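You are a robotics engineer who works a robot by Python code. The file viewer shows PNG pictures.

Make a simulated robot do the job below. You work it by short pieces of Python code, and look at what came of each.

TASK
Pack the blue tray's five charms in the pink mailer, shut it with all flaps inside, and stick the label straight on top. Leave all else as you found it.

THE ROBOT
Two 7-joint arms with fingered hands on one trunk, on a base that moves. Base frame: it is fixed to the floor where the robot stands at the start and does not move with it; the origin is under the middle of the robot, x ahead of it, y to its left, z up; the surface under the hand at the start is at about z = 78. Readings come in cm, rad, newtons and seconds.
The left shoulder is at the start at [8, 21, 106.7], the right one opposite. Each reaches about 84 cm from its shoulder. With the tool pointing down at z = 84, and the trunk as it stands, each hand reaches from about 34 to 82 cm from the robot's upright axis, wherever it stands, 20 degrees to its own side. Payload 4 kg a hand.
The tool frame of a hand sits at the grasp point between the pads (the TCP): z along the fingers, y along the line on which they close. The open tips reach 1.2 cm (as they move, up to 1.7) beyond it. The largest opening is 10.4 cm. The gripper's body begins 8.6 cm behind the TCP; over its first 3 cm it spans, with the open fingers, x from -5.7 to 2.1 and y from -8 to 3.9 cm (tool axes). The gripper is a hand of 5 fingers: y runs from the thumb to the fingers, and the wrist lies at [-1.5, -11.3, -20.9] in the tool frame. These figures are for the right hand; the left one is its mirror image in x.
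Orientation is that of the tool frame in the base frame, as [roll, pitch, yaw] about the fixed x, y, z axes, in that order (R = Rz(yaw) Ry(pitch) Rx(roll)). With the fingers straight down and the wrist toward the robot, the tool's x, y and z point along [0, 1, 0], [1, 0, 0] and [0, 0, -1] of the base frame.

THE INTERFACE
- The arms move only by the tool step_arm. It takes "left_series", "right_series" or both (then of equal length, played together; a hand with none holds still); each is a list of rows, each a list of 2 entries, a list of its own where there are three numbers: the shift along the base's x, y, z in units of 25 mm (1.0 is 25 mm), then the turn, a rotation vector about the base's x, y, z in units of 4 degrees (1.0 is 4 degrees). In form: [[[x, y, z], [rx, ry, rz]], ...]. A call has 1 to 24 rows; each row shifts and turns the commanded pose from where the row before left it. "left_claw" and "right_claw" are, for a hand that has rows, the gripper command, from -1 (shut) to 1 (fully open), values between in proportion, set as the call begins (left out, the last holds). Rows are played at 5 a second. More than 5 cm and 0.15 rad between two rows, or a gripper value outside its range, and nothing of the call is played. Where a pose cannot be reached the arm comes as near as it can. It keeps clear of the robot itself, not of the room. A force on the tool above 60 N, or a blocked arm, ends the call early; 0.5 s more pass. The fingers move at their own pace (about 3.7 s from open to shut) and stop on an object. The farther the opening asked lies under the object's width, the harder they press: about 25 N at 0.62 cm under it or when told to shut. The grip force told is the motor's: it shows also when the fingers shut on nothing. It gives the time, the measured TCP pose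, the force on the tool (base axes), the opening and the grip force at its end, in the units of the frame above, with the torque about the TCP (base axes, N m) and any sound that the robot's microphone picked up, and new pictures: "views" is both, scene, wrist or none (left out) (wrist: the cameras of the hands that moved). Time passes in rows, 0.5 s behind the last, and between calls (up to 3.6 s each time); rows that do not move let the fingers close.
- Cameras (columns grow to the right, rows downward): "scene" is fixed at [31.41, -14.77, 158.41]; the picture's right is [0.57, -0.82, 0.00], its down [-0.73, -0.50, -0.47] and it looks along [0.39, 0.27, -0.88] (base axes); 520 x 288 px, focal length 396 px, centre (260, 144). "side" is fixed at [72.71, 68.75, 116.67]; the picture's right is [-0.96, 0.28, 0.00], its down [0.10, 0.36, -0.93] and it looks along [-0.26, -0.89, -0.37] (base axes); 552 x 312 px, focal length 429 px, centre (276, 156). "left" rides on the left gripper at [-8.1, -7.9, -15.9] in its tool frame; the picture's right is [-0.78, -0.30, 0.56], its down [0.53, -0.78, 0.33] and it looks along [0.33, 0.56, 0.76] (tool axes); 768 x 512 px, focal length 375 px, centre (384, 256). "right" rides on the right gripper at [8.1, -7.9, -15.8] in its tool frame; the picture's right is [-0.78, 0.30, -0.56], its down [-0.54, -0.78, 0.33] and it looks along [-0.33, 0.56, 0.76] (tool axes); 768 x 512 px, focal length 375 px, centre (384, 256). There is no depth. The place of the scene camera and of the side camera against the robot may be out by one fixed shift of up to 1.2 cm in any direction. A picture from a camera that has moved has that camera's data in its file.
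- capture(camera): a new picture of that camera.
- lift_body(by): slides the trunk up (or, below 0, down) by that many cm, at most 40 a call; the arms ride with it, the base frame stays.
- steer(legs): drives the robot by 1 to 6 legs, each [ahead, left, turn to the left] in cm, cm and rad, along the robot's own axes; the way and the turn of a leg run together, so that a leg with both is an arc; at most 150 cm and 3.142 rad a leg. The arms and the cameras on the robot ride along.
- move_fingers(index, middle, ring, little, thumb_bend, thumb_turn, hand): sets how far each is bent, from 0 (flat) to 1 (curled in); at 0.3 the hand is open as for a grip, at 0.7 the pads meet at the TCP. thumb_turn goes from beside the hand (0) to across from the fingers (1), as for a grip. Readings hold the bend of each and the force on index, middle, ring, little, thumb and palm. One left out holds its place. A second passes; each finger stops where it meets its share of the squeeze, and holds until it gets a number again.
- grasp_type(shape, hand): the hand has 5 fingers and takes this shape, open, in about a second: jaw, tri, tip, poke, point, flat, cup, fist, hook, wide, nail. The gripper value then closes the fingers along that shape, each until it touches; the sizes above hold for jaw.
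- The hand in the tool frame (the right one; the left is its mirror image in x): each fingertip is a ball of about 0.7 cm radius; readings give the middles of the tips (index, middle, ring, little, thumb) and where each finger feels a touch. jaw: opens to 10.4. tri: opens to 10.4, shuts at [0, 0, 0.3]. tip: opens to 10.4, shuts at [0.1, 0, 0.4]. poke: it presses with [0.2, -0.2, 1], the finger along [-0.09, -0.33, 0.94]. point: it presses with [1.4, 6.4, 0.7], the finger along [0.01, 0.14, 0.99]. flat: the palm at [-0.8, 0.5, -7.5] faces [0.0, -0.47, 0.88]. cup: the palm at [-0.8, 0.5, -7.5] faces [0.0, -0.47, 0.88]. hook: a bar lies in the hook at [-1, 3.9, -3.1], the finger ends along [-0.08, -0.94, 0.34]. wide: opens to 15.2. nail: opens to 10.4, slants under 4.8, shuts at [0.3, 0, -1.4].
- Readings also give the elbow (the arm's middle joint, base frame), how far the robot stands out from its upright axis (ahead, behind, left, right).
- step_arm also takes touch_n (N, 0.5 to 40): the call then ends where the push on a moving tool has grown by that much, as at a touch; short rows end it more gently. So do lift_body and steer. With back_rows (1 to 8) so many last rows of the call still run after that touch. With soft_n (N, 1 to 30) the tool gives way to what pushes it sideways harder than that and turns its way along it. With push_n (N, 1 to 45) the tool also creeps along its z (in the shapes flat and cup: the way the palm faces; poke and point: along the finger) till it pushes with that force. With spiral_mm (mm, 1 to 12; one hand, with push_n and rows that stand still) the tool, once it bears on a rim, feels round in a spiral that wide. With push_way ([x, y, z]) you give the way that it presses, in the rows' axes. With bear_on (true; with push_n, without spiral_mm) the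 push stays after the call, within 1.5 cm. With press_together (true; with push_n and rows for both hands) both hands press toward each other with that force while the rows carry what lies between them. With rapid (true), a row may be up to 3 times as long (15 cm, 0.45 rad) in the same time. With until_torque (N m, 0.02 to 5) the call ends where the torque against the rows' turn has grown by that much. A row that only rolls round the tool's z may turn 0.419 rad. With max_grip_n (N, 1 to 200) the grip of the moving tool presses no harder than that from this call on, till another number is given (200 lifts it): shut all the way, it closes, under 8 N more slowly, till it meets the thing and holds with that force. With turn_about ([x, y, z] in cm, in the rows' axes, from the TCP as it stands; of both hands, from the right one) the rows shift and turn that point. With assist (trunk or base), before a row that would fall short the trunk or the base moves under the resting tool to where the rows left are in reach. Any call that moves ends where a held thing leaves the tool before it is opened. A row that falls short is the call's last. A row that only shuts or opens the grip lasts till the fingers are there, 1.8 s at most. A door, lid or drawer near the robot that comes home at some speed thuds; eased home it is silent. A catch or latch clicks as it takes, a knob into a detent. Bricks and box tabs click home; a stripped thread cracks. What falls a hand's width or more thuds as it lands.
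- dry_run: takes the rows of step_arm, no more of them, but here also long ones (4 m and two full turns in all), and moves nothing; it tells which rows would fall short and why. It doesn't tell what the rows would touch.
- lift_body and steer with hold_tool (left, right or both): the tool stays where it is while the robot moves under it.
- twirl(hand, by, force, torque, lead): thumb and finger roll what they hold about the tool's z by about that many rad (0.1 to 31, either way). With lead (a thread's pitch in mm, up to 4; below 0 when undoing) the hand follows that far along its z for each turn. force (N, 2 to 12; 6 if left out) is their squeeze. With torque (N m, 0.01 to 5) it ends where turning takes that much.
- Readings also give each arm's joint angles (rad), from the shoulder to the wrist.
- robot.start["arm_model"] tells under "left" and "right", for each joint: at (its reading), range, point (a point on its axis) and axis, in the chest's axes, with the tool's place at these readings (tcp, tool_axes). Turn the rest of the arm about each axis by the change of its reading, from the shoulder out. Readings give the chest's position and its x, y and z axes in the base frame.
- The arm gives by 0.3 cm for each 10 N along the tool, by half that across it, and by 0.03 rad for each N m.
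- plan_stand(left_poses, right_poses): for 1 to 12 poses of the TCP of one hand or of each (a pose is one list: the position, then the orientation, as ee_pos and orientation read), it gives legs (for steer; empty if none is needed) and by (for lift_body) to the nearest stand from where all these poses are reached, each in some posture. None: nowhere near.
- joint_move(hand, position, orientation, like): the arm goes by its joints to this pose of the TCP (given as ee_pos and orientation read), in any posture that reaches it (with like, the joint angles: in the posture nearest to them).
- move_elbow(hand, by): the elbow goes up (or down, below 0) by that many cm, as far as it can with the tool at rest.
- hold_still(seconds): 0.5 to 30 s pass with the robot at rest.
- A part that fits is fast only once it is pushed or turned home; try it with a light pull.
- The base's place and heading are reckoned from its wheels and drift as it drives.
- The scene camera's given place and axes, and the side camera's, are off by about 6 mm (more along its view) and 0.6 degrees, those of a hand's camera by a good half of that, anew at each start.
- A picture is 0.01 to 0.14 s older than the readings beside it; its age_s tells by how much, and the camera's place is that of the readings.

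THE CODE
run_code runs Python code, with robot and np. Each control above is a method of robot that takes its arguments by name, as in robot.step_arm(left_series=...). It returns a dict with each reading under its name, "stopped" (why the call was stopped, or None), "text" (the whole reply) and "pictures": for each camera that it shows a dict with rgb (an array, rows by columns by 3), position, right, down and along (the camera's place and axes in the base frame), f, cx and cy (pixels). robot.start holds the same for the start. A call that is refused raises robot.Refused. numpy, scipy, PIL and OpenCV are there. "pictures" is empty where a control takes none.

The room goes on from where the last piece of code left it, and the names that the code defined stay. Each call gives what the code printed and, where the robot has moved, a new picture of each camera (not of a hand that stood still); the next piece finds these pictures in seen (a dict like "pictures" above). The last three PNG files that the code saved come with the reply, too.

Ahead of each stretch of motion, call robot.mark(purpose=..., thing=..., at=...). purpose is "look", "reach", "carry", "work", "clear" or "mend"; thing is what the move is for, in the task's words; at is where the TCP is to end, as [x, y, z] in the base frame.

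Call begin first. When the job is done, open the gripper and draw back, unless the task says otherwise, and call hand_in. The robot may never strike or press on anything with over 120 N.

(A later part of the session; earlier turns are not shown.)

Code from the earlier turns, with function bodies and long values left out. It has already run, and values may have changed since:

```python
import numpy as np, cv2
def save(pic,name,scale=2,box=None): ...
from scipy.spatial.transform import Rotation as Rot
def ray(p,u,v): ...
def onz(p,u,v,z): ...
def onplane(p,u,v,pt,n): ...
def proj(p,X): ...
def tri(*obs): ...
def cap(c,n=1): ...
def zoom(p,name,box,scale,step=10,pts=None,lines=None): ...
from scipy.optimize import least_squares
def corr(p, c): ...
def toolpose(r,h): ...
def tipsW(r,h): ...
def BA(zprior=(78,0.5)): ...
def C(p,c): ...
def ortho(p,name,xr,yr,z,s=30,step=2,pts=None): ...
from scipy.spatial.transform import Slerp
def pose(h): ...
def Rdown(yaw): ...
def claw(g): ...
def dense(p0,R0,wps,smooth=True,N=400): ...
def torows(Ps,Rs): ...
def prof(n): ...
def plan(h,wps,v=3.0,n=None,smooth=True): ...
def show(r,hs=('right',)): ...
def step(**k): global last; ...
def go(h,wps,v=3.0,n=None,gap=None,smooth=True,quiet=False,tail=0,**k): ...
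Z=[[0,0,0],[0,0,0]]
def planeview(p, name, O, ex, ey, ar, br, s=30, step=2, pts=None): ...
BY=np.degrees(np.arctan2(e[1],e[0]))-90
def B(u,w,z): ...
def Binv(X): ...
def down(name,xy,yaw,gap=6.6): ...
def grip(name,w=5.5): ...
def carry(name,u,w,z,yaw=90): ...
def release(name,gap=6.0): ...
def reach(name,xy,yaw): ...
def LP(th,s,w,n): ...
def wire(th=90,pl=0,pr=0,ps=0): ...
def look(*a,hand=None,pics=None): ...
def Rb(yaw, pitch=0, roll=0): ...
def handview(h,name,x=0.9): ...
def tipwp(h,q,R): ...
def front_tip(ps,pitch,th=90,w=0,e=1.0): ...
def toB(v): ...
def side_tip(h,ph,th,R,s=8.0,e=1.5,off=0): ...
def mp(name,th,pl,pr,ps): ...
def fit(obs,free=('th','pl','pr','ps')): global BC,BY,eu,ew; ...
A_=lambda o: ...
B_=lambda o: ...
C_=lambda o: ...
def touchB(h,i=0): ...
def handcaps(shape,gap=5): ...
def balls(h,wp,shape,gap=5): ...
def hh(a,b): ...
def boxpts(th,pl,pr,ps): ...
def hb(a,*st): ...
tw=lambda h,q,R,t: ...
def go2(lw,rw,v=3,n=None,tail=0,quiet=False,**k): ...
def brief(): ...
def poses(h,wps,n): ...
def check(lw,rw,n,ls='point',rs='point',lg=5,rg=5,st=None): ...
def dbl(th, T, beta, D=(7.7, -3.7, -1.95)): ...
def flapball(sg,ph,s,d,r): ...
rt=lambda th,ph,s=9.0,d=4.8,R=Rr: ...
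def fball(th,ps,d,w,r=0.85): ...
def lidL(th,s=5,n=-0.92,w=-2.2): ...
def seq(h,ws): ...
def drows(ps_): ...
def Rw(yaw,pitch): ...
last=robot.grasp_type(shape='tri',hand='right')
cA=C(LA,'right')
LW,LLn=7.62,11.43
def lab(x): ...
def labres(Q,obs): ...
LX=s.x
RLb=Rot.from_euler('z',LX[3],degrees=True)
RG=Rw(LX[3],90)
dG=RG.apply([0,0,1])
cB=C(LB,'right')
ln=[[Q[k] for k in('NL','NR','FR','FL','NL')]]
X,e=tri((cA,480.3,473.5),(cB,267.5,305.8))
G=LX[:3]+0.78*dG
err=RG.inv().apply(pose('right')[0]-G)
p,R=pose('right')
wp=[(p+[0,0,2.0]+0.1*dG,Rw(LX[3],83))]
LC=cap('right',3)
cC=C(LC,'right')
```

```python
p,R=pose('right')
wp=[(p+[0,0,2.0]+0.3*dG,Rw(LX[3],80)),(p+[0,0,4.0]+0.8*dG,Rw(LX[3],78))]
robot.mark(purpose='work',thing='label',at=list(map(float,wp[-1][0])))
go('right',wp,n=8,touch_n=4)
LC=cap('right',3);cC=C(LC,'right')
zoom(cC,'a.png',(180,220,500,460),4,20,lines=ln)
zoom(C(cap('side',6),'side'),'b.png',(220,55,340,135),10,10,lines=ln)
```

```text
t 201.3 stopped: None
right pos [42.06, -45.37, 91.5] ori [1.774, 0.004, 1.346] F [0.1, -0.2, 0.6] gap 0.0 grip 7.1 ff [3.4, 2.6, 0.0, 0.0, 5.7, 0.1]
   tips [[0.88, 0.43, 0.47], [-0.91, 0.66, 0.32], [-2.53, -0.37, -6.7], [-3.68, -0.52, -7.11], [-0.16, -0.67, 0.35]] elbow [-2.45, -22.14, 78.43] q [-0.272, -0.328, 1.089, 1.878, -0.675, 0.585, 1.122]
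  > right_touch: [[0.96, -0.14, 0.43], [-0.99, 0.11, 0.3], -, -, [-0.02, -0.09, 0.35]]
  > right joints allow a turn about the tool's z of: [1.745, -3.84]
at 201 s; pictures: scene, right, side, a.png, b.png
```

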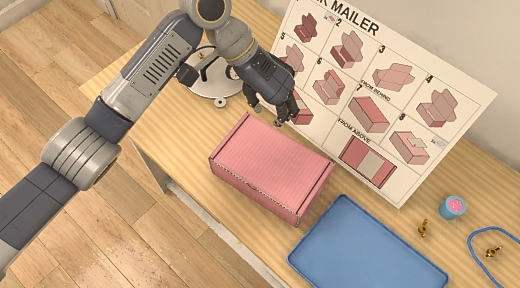

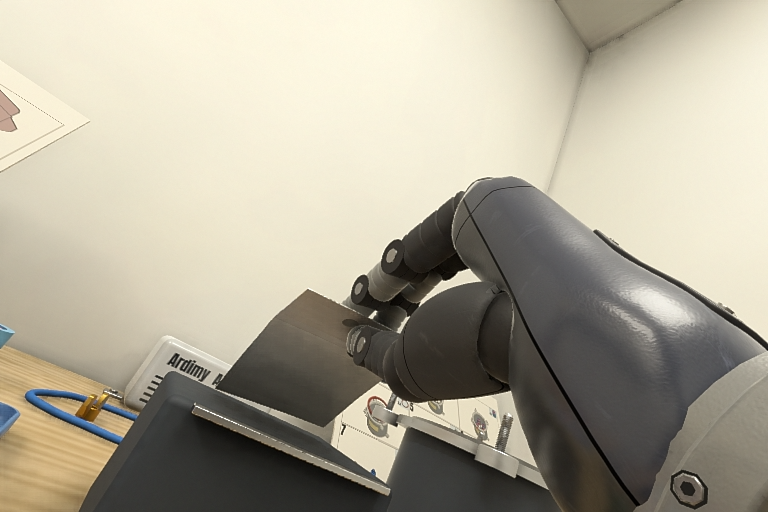

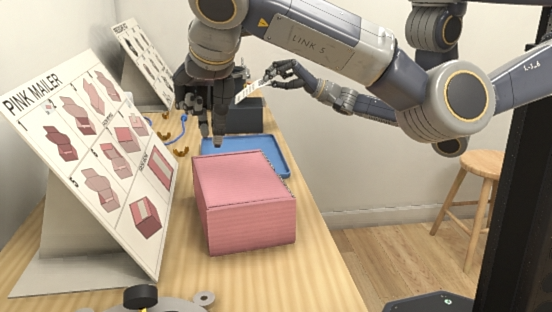

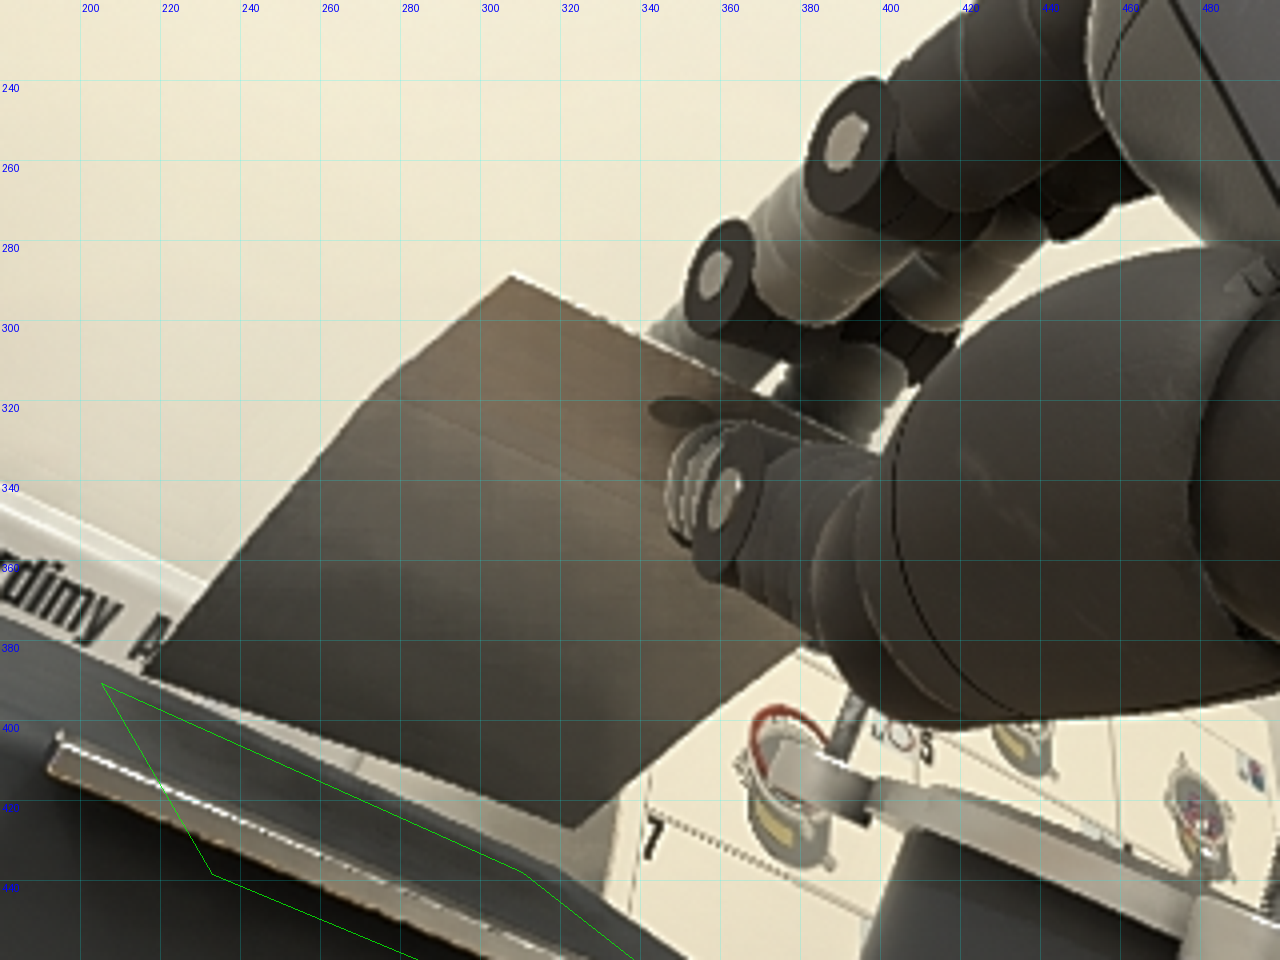

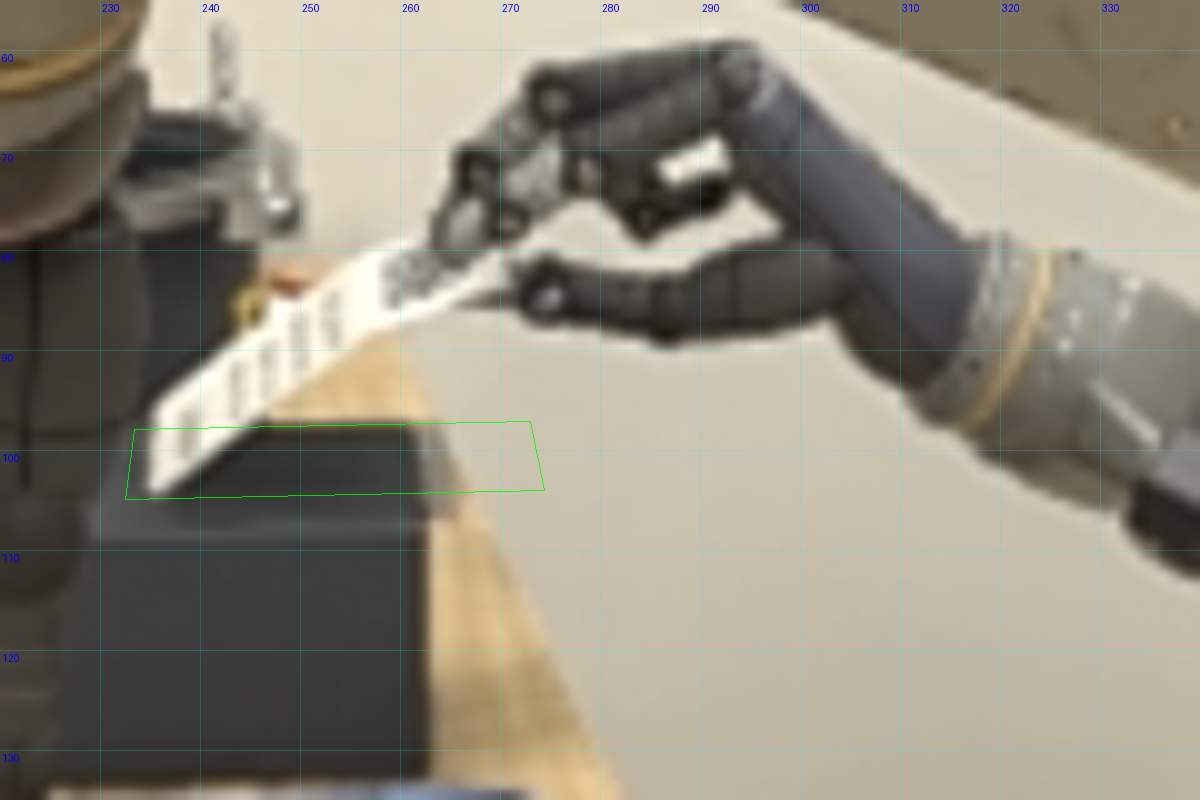

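```python
def lab3(x):
    # x: near-edge middle (3), yaw, pitch-down, roll, two hinge droops (deg)
    o=np.array(x[:3]);R=Rot.from_euler('ZYX',x[3:6],degrees=True);Q={};e=R.apply([0,LW/2,0]);a=0
    for nm,da in(('N',0),('A',x[6]),('B',x[7]),('F',0)):
        Q[nm+'L']=o+e;Q[nm+'R']=o-e;Q[nm]=o.copy();a+=da
        o=o+(R*Rot.from_euler('y',a,degrees=True)).apply([LLn/3,0,0])
    return Q
def lablines(Q): return [[Q[k] for k in('NL','NR','AR','BR','FR','FL','BL','AL','NL')],[Q['AL'],Q['AR']],[Q['BL'],Q['BR']]]
cS3=C(cap('side',4),'side')
obs=[(cC,1,[('NL',(307.7,288.2)),('AL',(274.5,316.5)),('FL',(215.5,388)),('FR',(323,427)),(('NL','NR'),(390,331)),(('AR','BR'),(380,382)),(('AL','AR'),(340,345.5))]),
(cS3,0.7,[('FL',(235,103.7)),('FR',(235.5,94.7)),('NL',(271.5,81.3))])]
p,R=pose('right')
def rs(x):
    Q=lab3(x);n=np.cross(Q['A']-Q['N'],Q['NL']-Q['NR']);n/=np.linalg.norm(n)
    return np.r_[labres(Q,obs),10*(p+R.apply([0,-0.05,0.35])-Q['N'])@n,0.1*(x[7]-x[6]/4)]
s=least_squares(rs,[41.3,-45.4,91.8,-12.8,20,-4,14,4]);print(s.x,s.fun.round(1));Q=lab3(s.x)
QT={k:R.inv().apply(v-p) for k,v in Q.items()};print(QT)
zoom(cC,'a.png',(180,220,500,460),4,0,lines=lablines(Q))
```

```text
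[ 41.36 -45.31  91.83 -13.76  17.84  -4.5   16.09   4.05] [ 0.1  0.5 -0.1 -0.6 -0.9 -0.4  1.   0.2  0.1  0.1 -0.8  0.2 -0.4  0.3 -0.3 -0.3  0.7 -1.1  0. ]
{'NL': array([ 3.7 , -0.09, -0.73]), 'NR': array([-3.9 ,  0.45, -0.77]), 'N': array([-0.1 ,  0.18, -0.75]), 'AL': array([ 3.65, -0.5 ,  3.06]), 'AR': array([-3.96,  0.04,  3.01]), 'A': array([-0.16, -0.23,  3.04]), 'BL': array([ 3.52, -1.94,  6.58]), 'BR': array([-4.08, -1.4 ,  6.54]), 'B': array([-0.28, -1.67,  6.56]), 'FL': array([ 3.38, -3.63, 10.  ]), 'FR': array([-4.22, -3.09,  9.95]), 'F': array([-0.42, -3.36,  9.97])}
at 201 s; pictures: a.png
```

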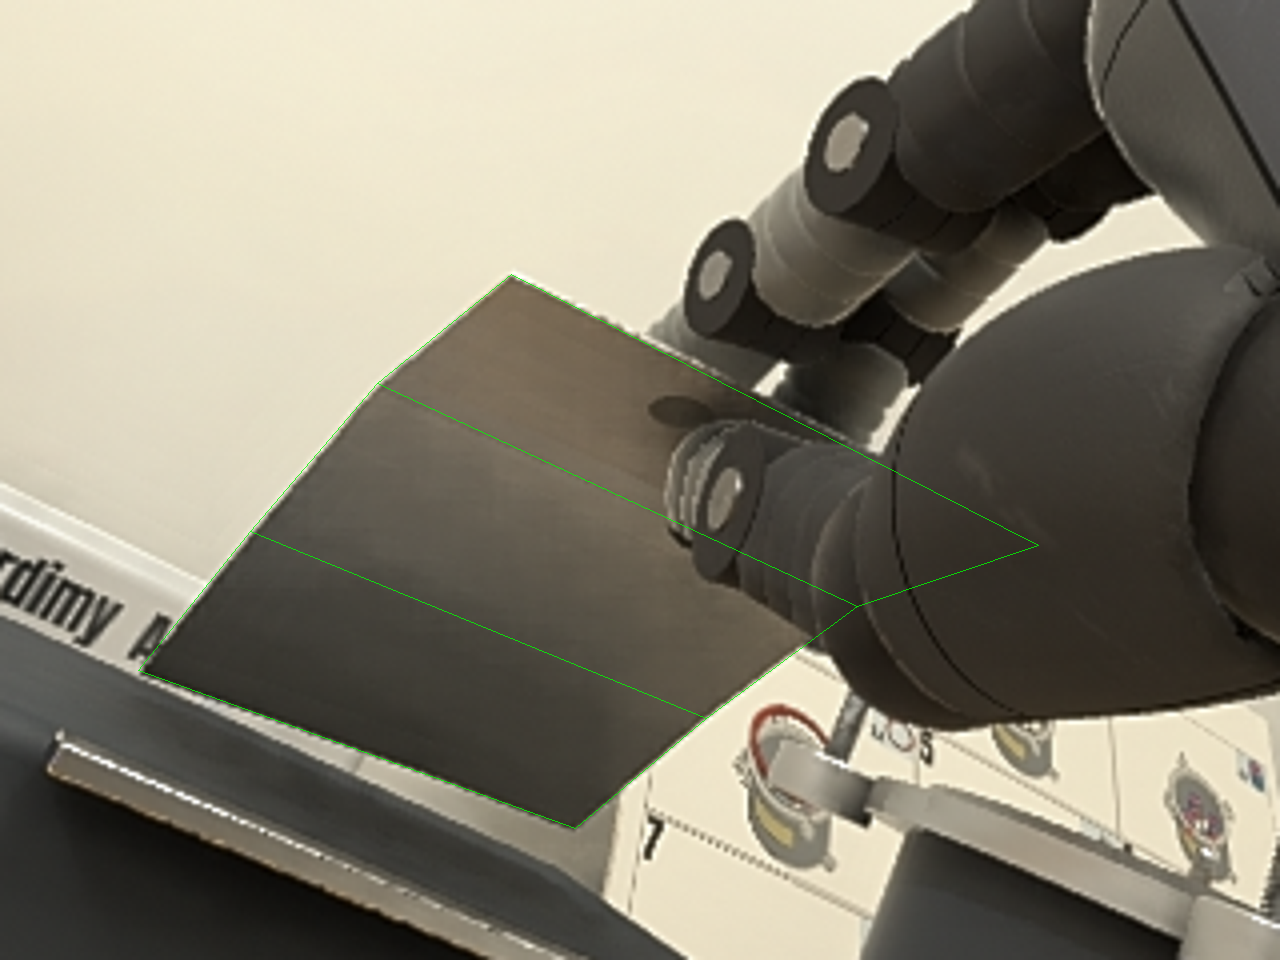

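```python
def Rlab(pd,QT,dyaw=0):
    ey=QT['NL']-QT['NR'];ey/=np.linalg.norm(ey);ex=QT['A']-QT['N'];ex/=np.linalg.norm(ex)
    Rt=Rot.from_matrix(np.c_[ex,ey,np.cross(ex,ey)])
    return Rot.from_euler('ZYX',[BY+dyaw,pd,0],degrees=True)*Rt.inv()
RH=Rlab(14,QT);PH=B(5.6,-1.95,87.8)-RH.apply(QT['F']);print(PH,RH.as_euler('xyz'))
p,R=pose('right');sl=Slerp([0,1],Rot.concatenate([R,RH]))
wps=[(p+[0.6,2.5,1.8],sl(0.1)),(np.array([50.5,-19,95]),sl(0.65)),(PH+[-0.9,-4,1.0],sl(0.97)),(PH,RH)]
rows=plan('right',wps,3.6);print(len(rows),robot.dry_run(right_series=rows)['text'])
A=balls('left',pose('left'),'tri',3);Bq=balls('right',(PH,RH),'tri',0);print(hh(A,Bq)[0])
Rend=Rlab(20,QT);Pend=B(-4.7,-1.9,88.3)
print(robot.dry_run(right_series=plan('right',wps+[(Pend,Rend)],3.6,24))['text'])
print(hb(balls('right',(Pend,Rend),'tri',0),-1.5,90,90,90))
```

```text
[56.38  0.84 92.49] [ 1.71 -0.07  1.57]
17 every row is in reach
right fingertips at the last pose, as now bent (base frame): [[56.8, 1.7, 93.0], [56.9, -0.1, 93.1], [49.8, -1.7, 92.9], [49.3, -2.9, 92.8], [56.6, 0.8, 91.8]]
6.1
every row is in reach
right fingertips at the last pose, as now bent (base frame): [[56.0, 1.6, 88.7], [56.1, -0.2, 88.8], [49.0, -1.8, 89.4], [48.5, -3.0, 89.4], [55.6, 0.7, 87.6]]
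{'lid': (0.3, [0.0, -1.6, -1.9]), 'F': (0.3, [0.0, -1.6, -1.9]), 'wall': (0.3, [0.0, -1.6, -1.9])}
at 201 s; pictures: scene, side
```

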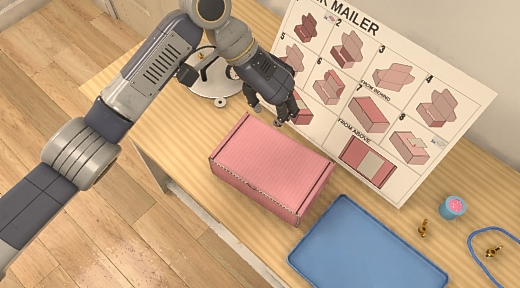

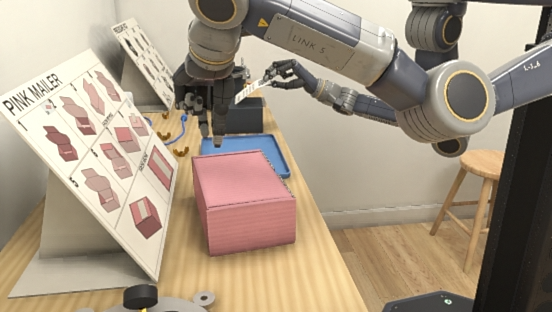

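```python
S0=cap('scene',6);L0=cap('left',3)
PH=B(5.6,-1.95,88.2)-RH.apply(QT['F'])
wps=[(p+[0.3,1.5,1.8],sl(0.08)),(p+[2.2,8,3.3],sl(0.28)),(np.array([50.5,-19,95.3]),sl(0.68)),(PH+[-0.9,-4,0.9],sl(0.97)),(PH,RH)]
robot.mark(purpose='carry',thing='label',at=list(map(float,PH)))
go('right',wps,n=20)
cR=C(cap('right',3),'right');cL=C(cap('left',3),'left');cSc=C(cap('scene',6),'scene');cSd=C(cap('side',6),'side')
p,R=pose('right');Q={k:p+R.apply(v) for k,v in QT.items()}
W=lablines(Q)+[[B(u,w,86.0) for u,w in[(-6.68,10.95),(6.68,10.95),(6.68,-10.95),(-6.68,-10.95),(-6.68,10.95)]]]
zoom(cR,'a.png',(100,180,480,512),3.2,20,lines=W)
zoom(cL,'b.png',(360,40,768,490),2.8,20,lines=W)
zoom(cSc,'c.png',(200,100,345,235),8,10,lines=W)
```

```text
t 206.5 stopped: None
right pos [56.33, 0.85, 92.94] ori [1.714, -0.068, 1.575] F [0.6, -0.5, 0.8] gap 0.0 grip 7.1 ff [3.5, 2.3, 0.1, 0.0, 5.6, 0.0]
   tips [[0.88, 0.43, 0.47], [-0.91, 0.69, 0.35], [-2.53, -0.37, -6.7], [-3.68, -0.52, -7.11], [-0.01, -0.64, 0.33]] elbow [4.4, -5.38, 81.56] q [1.464, -0.569, -1.686, 1.566, -0.115, 0.501, -0.442]
  > right_touch: [[0.72, -0.12, 0.38], [-1.0, 0.08, 0.32], -, -, [0.02, -0.11, 0.37]]
  > right joints allow a turn about the tool's z of: [4.014, -0.524]
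at 207 s; pictures: scene, right, side, a.png, b.png, c.png
```

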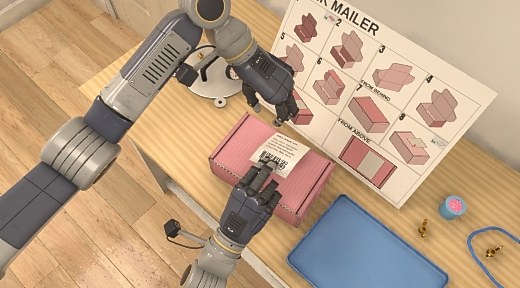

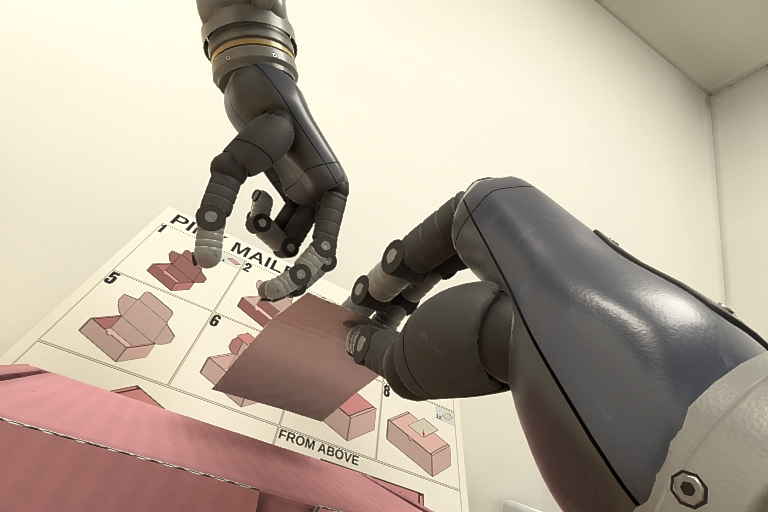

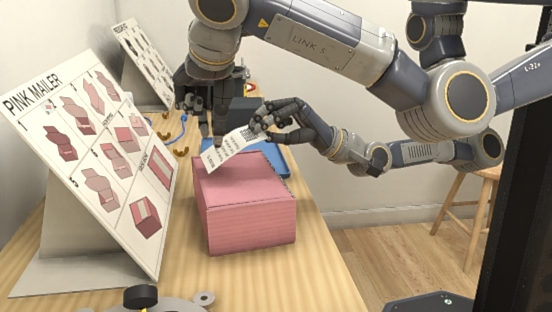

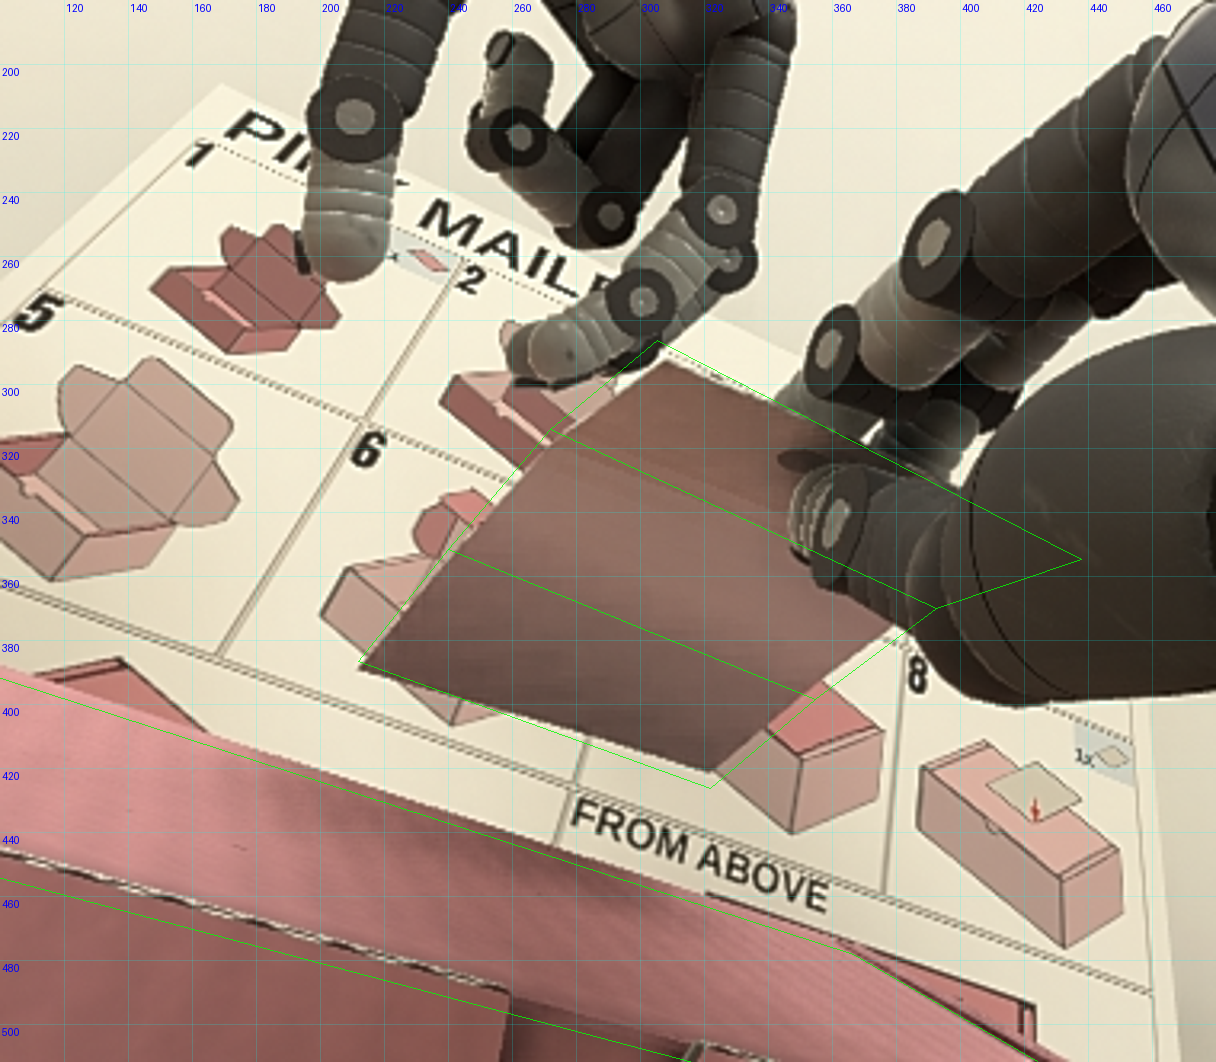

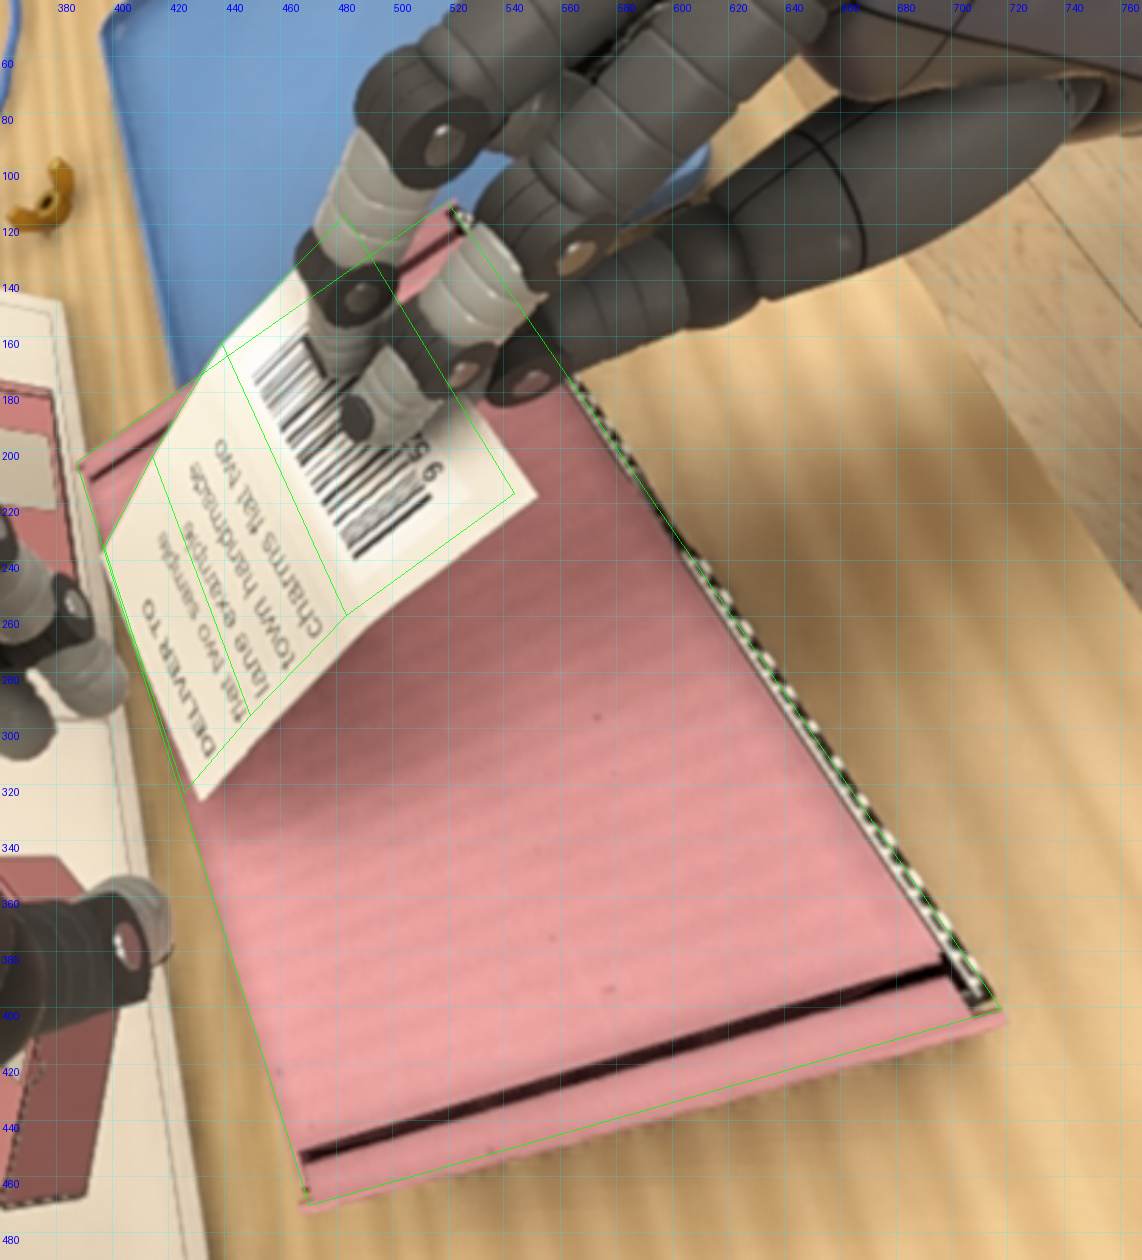

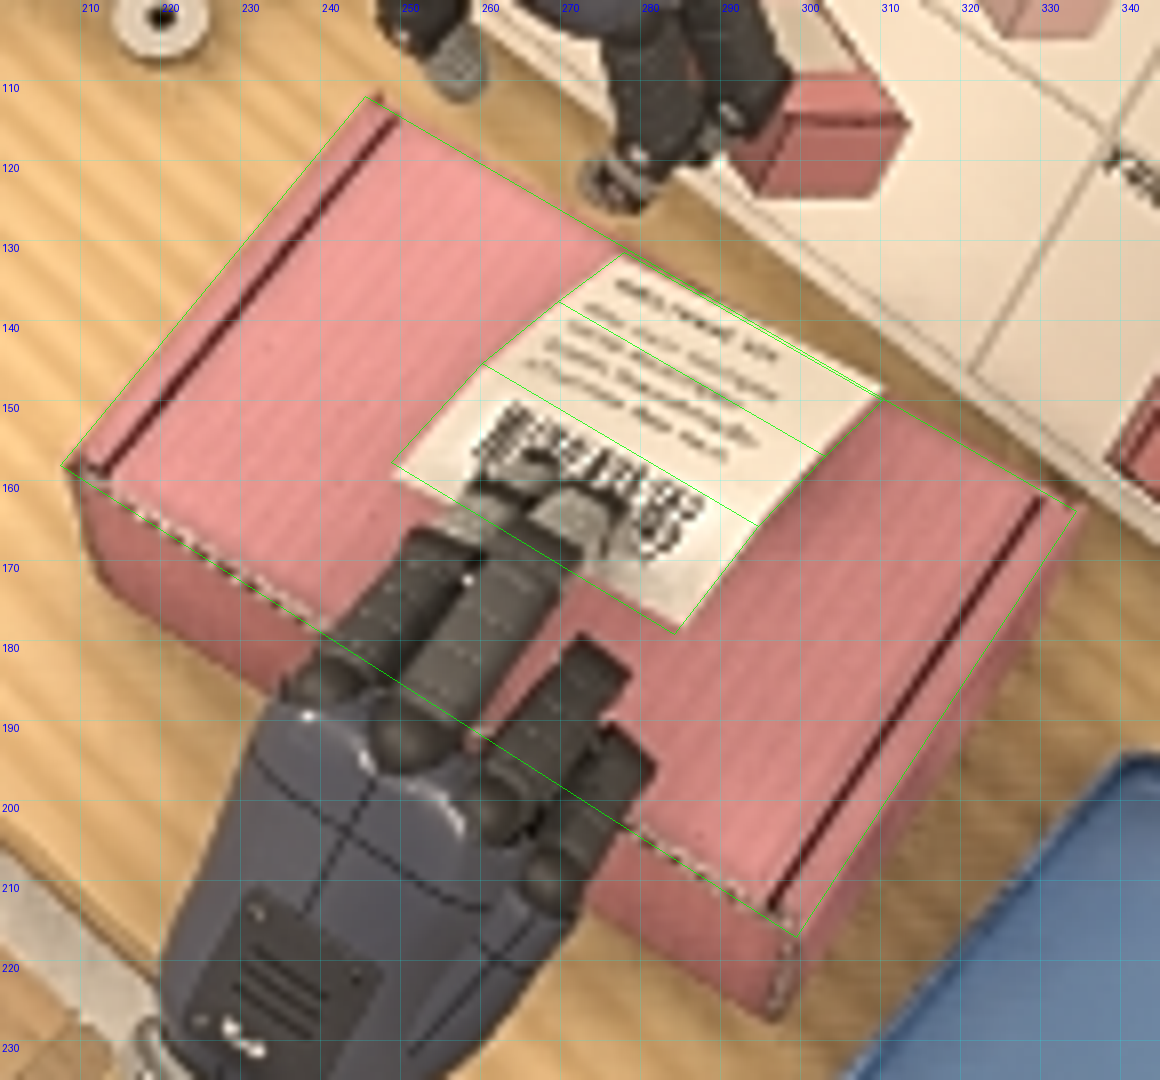

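```python
def boxQ(x):
    R=Rot.from_euler('z',x[2],degrees=True);return {k:np.r_[x[:2],x[5]]+R.apply([a*x[3]/2,b*x[4]/2,0]) for k,(a,b) in dict(NL=(-1,1),FL=(1,1),FR=(1,-1),NR=(-1,-1)).items()}
ob=[(cL,0.6,[('NL',(720.4,405)),('FL',(468.2,473.2)),('FR',(386.4,205.4)),('NR',(521.8,111.4))]),(cSc,1,[('NL',(207.8,158.2)),('FL',(246.3,111.2)),('FR',(336,163.4)),('NR',(300,217.2))])]
s=least_squares(lambda x:labres(boxQ(x),ob),[60.2,2.67,0,13.36,21.9,86]);print('box',s.x,s.fun.round(1));BX=s.x
for o in ob:
    s=least_squares(lambda x:labres(boxQ(np.r_[x,86.15]),[o]),[60.2,2.67,0,13.36,21.9]);print('  one cam',s.x,s.fun.round(1))
obs=[(cR,0.6,[('NL',(308.4,292.5)),('AL',(273.8,317.8)),('FL',(211.9,389.1)),('FR',(322.5,421.6)),(('AR','BR'),(378.1,375.3))]),
(cL,0.6,[('NL',(552.1,216.8)),('FL',(431.8,326.4)),('FR',(396.1,237.1)),('AR',(439.3,161.8)),('AL',(490.4,261.4)),(('NL','NR'),(529.6,183.6))]),
(cSc,1,[('NL',(248.9,159.3)),('NR',(285,178.7)),('FL',(277.8,131.5)),('FR',(311,148.6))])]
x0=[55.6,0.7,93.2,0,14,0,16,4]
for sub in(obs[:1],obs[1:2],obs[1:],obs):
    s=least_squares(lambda x:np.r_[labres(lab3(x),sub),0.3*(x[7]-x[6]/4)],x0);print(s.x,np.abs(s.fun).max().round(1))
Q=lab3(s.x);print({k:Binv(v).round(2).tolist() for k,v in Q.items()})
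```

```text
box [60.3   2.69 -0.16 13.65 22.16 85.87] [-0.3 -0.3 -0.1  0.2 -0.2  0.2 -0.3 -0.  -0.8 -0.3 -0.2 -0.1 -0.5  0.4 -0.4  0.8]
  one cam [60.21  2.83 -0.27 13.48 21.91] [-0.1 -0.1  0.   0.1  0.1  0.1  0.1 -0.1]
  one cam [60.29  2.57  0.11 13.55 21.97] [-0.  -0.1  0.1  0.  -0.3 -0.1  0.2  0.2]
[55.91  0.47 93.3   2.23 13.77 -3.39 17.01  4.39] 0.3
[55.42  1.04 93.55  1.48 14.96 -2.71 15.98  3.98] 0.5
[55.49  0.75 93.04  1.93 13.33 -3.2  16.38  3.96] 1.2
[55.47  0.67 93.13  2.07 13.17 -3.23 16.36  4.66] 1.9
{'NL': [-4.92, 1.81, 92.92], 'NR': [-4.56, -5.79, 93.33], 'N': [-4.74, -1.99, 93.13], 'AL': [-1.21, 1.94, 92.05], 'AR': [-0.85, -5.66, 92.47], 'A': [-1.03, -1.86, 92.26], 'BL': [2.11, 1.99, 90.17], 'BR': [2.46, -5.61, 90.59], 'B': [2.28, -1.81, 90.38], 'FL': [5.26, 2.02, 88.03], 'FR': [5.62, -5.58, 88.45], 'F': [5.44, -1.78, 88.24]}
at 207 s; pictures: none, as the robot has not moved
```

```python
BC=np.array([60.27,2.69,0]);BY=-0.1
p,R=pose('right');QT={k:R.inv().apply(v-p) for k,v in Q.items()}
RH=Rlab(13.5,QT,-0.2);PH=B(5.75,-1.95,86.85)-RH.apply(QT['F']);print(PH,RH.as_euler('xyz'))
robot.mark(purpose='carry',thing='label',at=list(map(float,PH)))
go('right',[(PH,RH)],n=4)
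def labpics():
    global cR,cL,cSc,cSd,Q
    cR=C(cap('right',3),'right');cL=C(cap('left',3),'left');cSc=C(cap('scene',6),'scene');cSd=C(cap('side',6),'side')
    p,R=pose('right');Q={k:p+R.apply(v) for k,v in QT.items()}
labpics()
W=lablines(Q)
zoom(cR,'a.png',(160,240,420,480),4.5,20,lines=W)
zoom(cL,'b.png',(380,120,600,360),5,20,lines=W)
zoom(cSc,'c.png',(200,100,345,235),8,10,lines=W)
```

```text
[56.74  0.92 91.61] [ 1.72 -0.12  1.52]
t 207.7 stopped: None
right pos [56.8, 0.91, 91.57] ori [1.72, -0.127, 1.517] F [0.3, -1.0, 0.1] gap 0.0 grip 7.6 ff [3.5, 2.7, 0.1, 0.1, 5.7, 0.1]
   tips [[0.88, 0.43, 0.47], [-0.94, 0.61, 0.49], [-2.53, -0.37, -6.7], [-3.68, -0.52, -7.11], [-0.01, -0.64, 0.33]] elbow [4.75, -3.79, 82.35] q [1.489, -0.637, -1.663, 1.477, -0.101, 0.609, -0.469]
  > right_touch: [[0.88, -0.09, 0.43], [-0.97, 0.1, 0.37], -, -, [0.0, -0.12, 0.45]]
  > right joints allow a turn about the tool's z of: [3.84, -0.698]
at 208 s; pictures: scene, right, side, a.png, b.png, c.png
```

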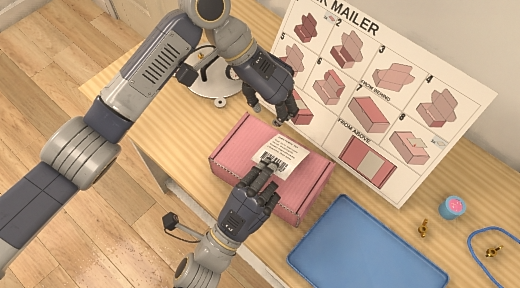

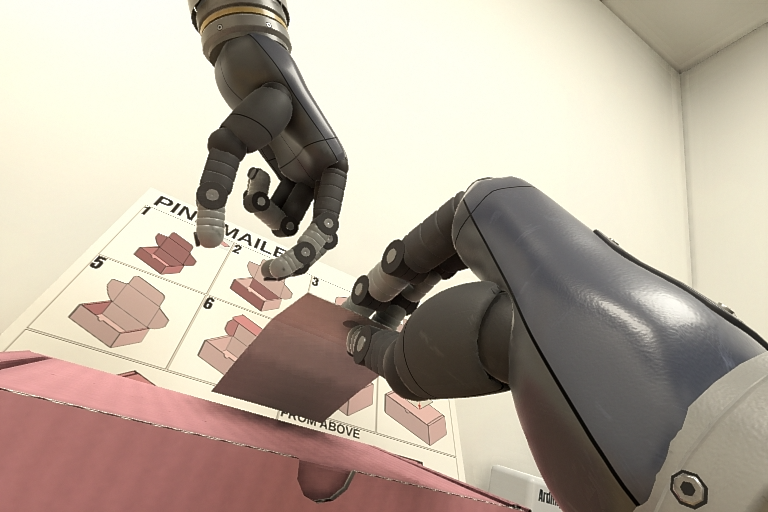

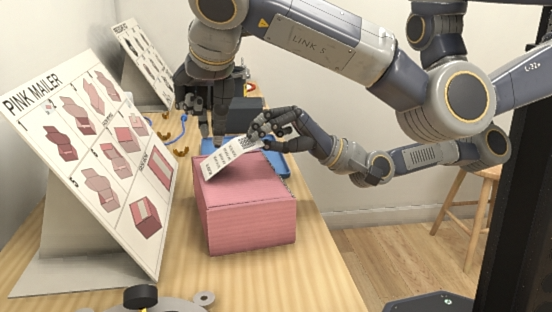

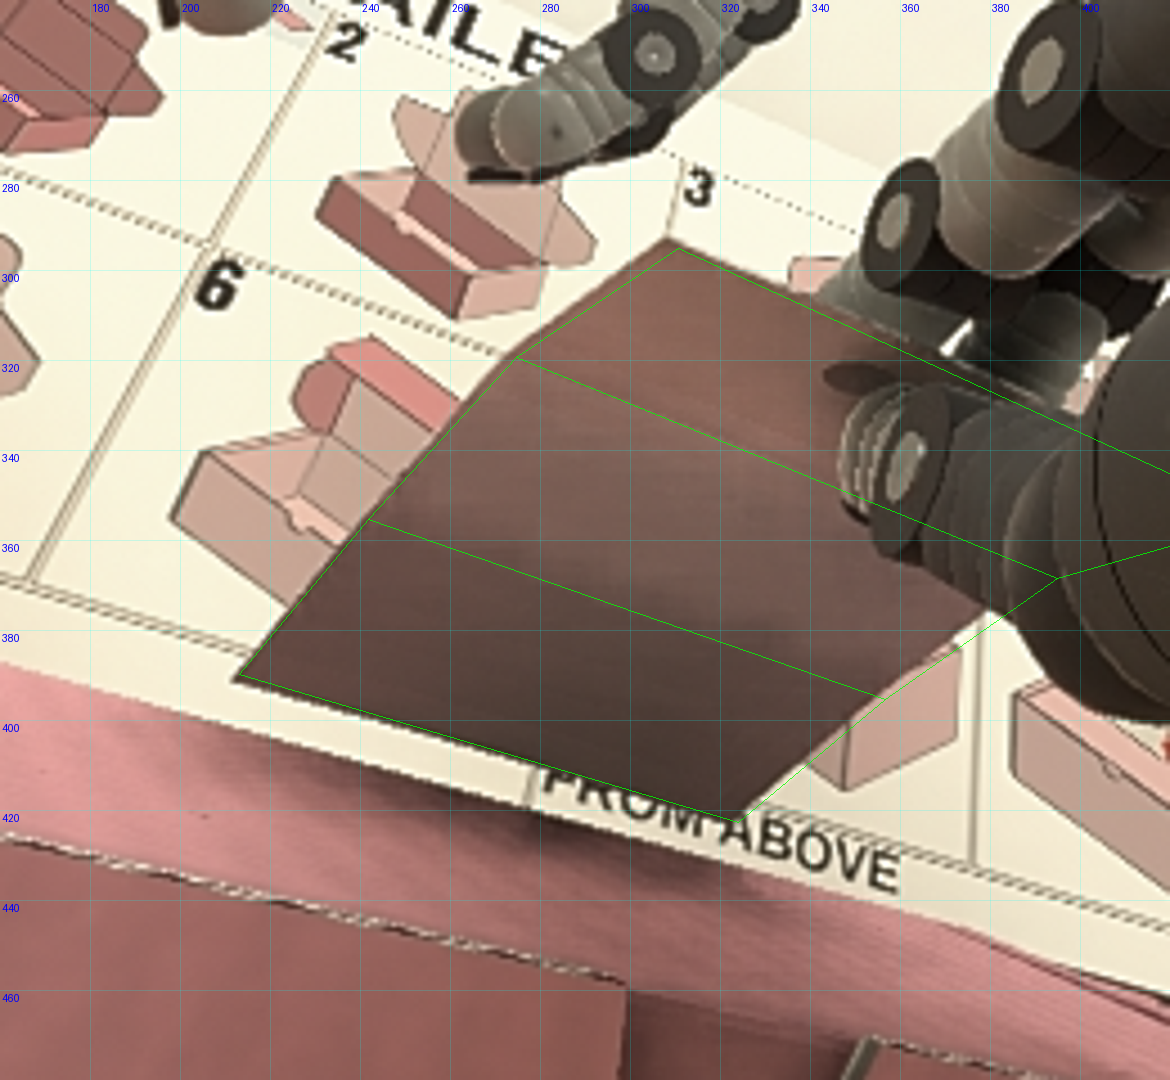

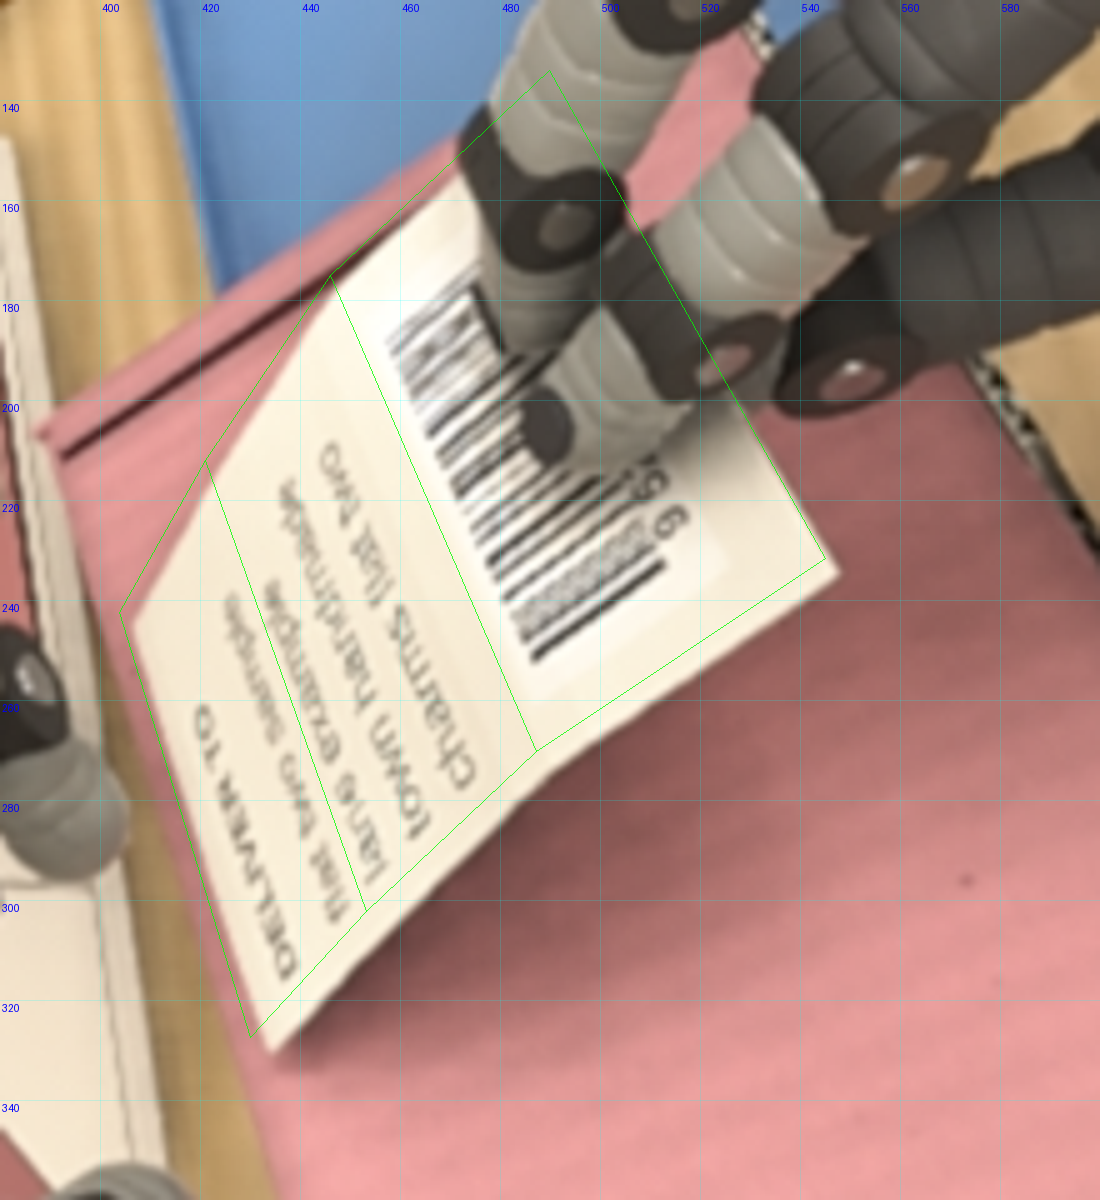

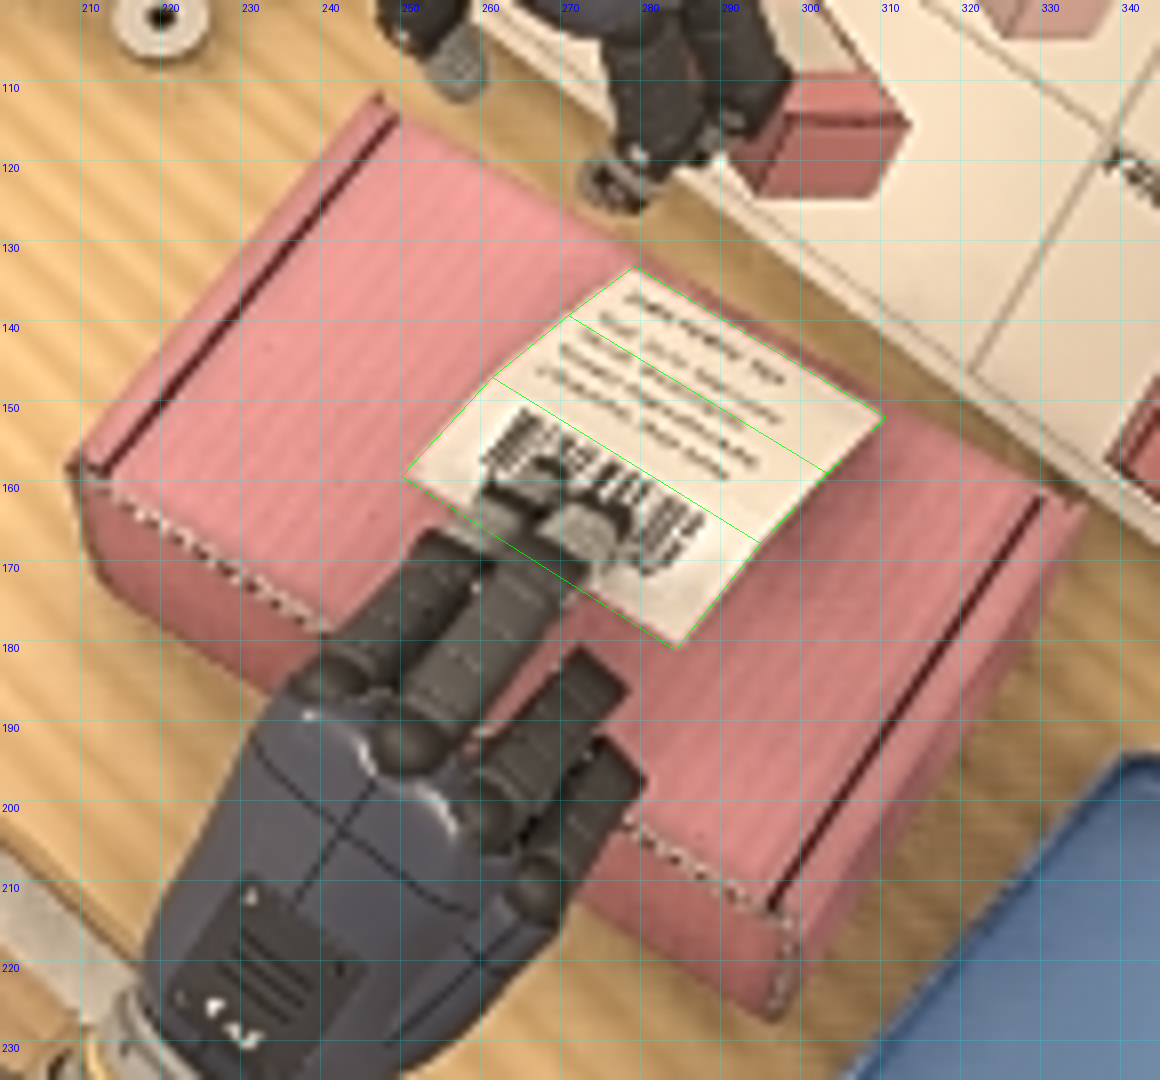

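```python
def labwp(u,z,pd):
    R=Rlab(pd,QT,0.0);return (B(u,-1.95,z)-R.apply(QT['N']),R)
print(Binv(Q['N']),Binv(Q['F']))
rw=[labwp(-4.42,91.1,13.7),labwp(-4.76,90.5,15),labwp(-5.03,89.8,17),labwp(-5.22,88.65,20)]
RL=Rot.from_euler('y',-2.3,degrees=True)*Rot.from_euler('x',-1.0,degrees=True)*Rot.from_euler('z',-88,degrees=True)*Rdown(0)
lw=[(B(4.1,-0.3,92.5),RL),(B(3.9,-1.95,88.5),RL)]
check(lw,rw,5,ls='tri',rs='tri',lg=3,rg=0)
print(robot.dry_run(left_series=plan('left',lw,3,9),right_series=plan('right',rw,3,9))['text'])
robot.mark(purpose='carry',thing='label',at=list(map(float,rw[-1][0])))
go2(lw,rw,n=9)
labpics()
zoom(cR,'a.png',(120,220,440,440),4,0)
zoom(cL,'b.png',(300,40,768,512),2.4,0)
zoom(cSd,'c.png',(180,110,330,220),8,0)
```

```text
[-4.34 -1.92 91.75] [ 5.82 -1.97 86.83]
1 L {} R {} hh 5.7 zmin 93.5 79.1
2 L {} R {} hh 5.6 zmin 92.4 78.8
3 L {} R {'lid': (1.0, [0.1, -2.1, -2.7]), 'F': (1.0, [0.1, -2.1, -2.7]), 'wall': (1.1, [0.1, -2.1, -2.7])} hh 5.7 zmin 90.4 78.8
4 L {} R {'lid': (0.5, [0.1, -1.9, -2.3]), 'F': (0.5, [0.1, -1.9, -2.3]), 'wall': (0.6, [0.1, -1.9, -2.3])} hh 5.7 zmin 88.4 78.8
5 L {'lid': (1.0, [-0.0, -2.2, 0.3])} R {'lid': (0.2, [0.0, -1.6, -1.9]), 'F': (0.2, [0.1, -1.9, -2.3]), 'wall': (0.3, [0.1, -1.9, -2.3])} hh 5.7 zmin 87.3 78.8
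every row is in reach
left fingertips at the last pose, as now bent (base frame): [[63.3, -1.5, 88.2], [65.1, -1.4, 88.2], [66.3, 1.7, 94.2], [67.4, 1.8, 94.9], [64.0, 3.1, 88.2]]
right fingertips at the last pose, as now bent (base frame): [[56.4, 1.7, 88.8], [56.3, -0.1, 88.8], [49.2, -1.4, 89.5], [48.6, -2.5, 89.4], [56.0, 0.9, 87.8]]
t 210.0 stopped None
left idx [ 3.05 -4.18 88.15] thumb [ 3.75  0.35 88.18] F [1.4 0.1 1. ] ff [0.1, 0.0, 0.1, 0.0, 0.0, 0.0] tip [-0.94, 2.21, 0.41] touch [] elbow [37.03, 20.9, 98.95]
right idx [-3.73 -1.07 88.72] thumb [-4.19 -1.82 87.63] F [-0.1 -0.4 -0.6] ff [3.5, 3.0, 0.0, 0.0, 5.8, 0.1] tip [0.88, 0.43, 0.47] touch [(0, array([-3.98, -1.1 , 88.23])), (1, array([-4.2 , -2.81, 88.25])), (4, array([-4.03, -1.87, 88.17]))] elbow [2.86, -3.17, 82.75]
at 210 s; pictures: scene, right, left, side, a.png, b.png, c.png
```

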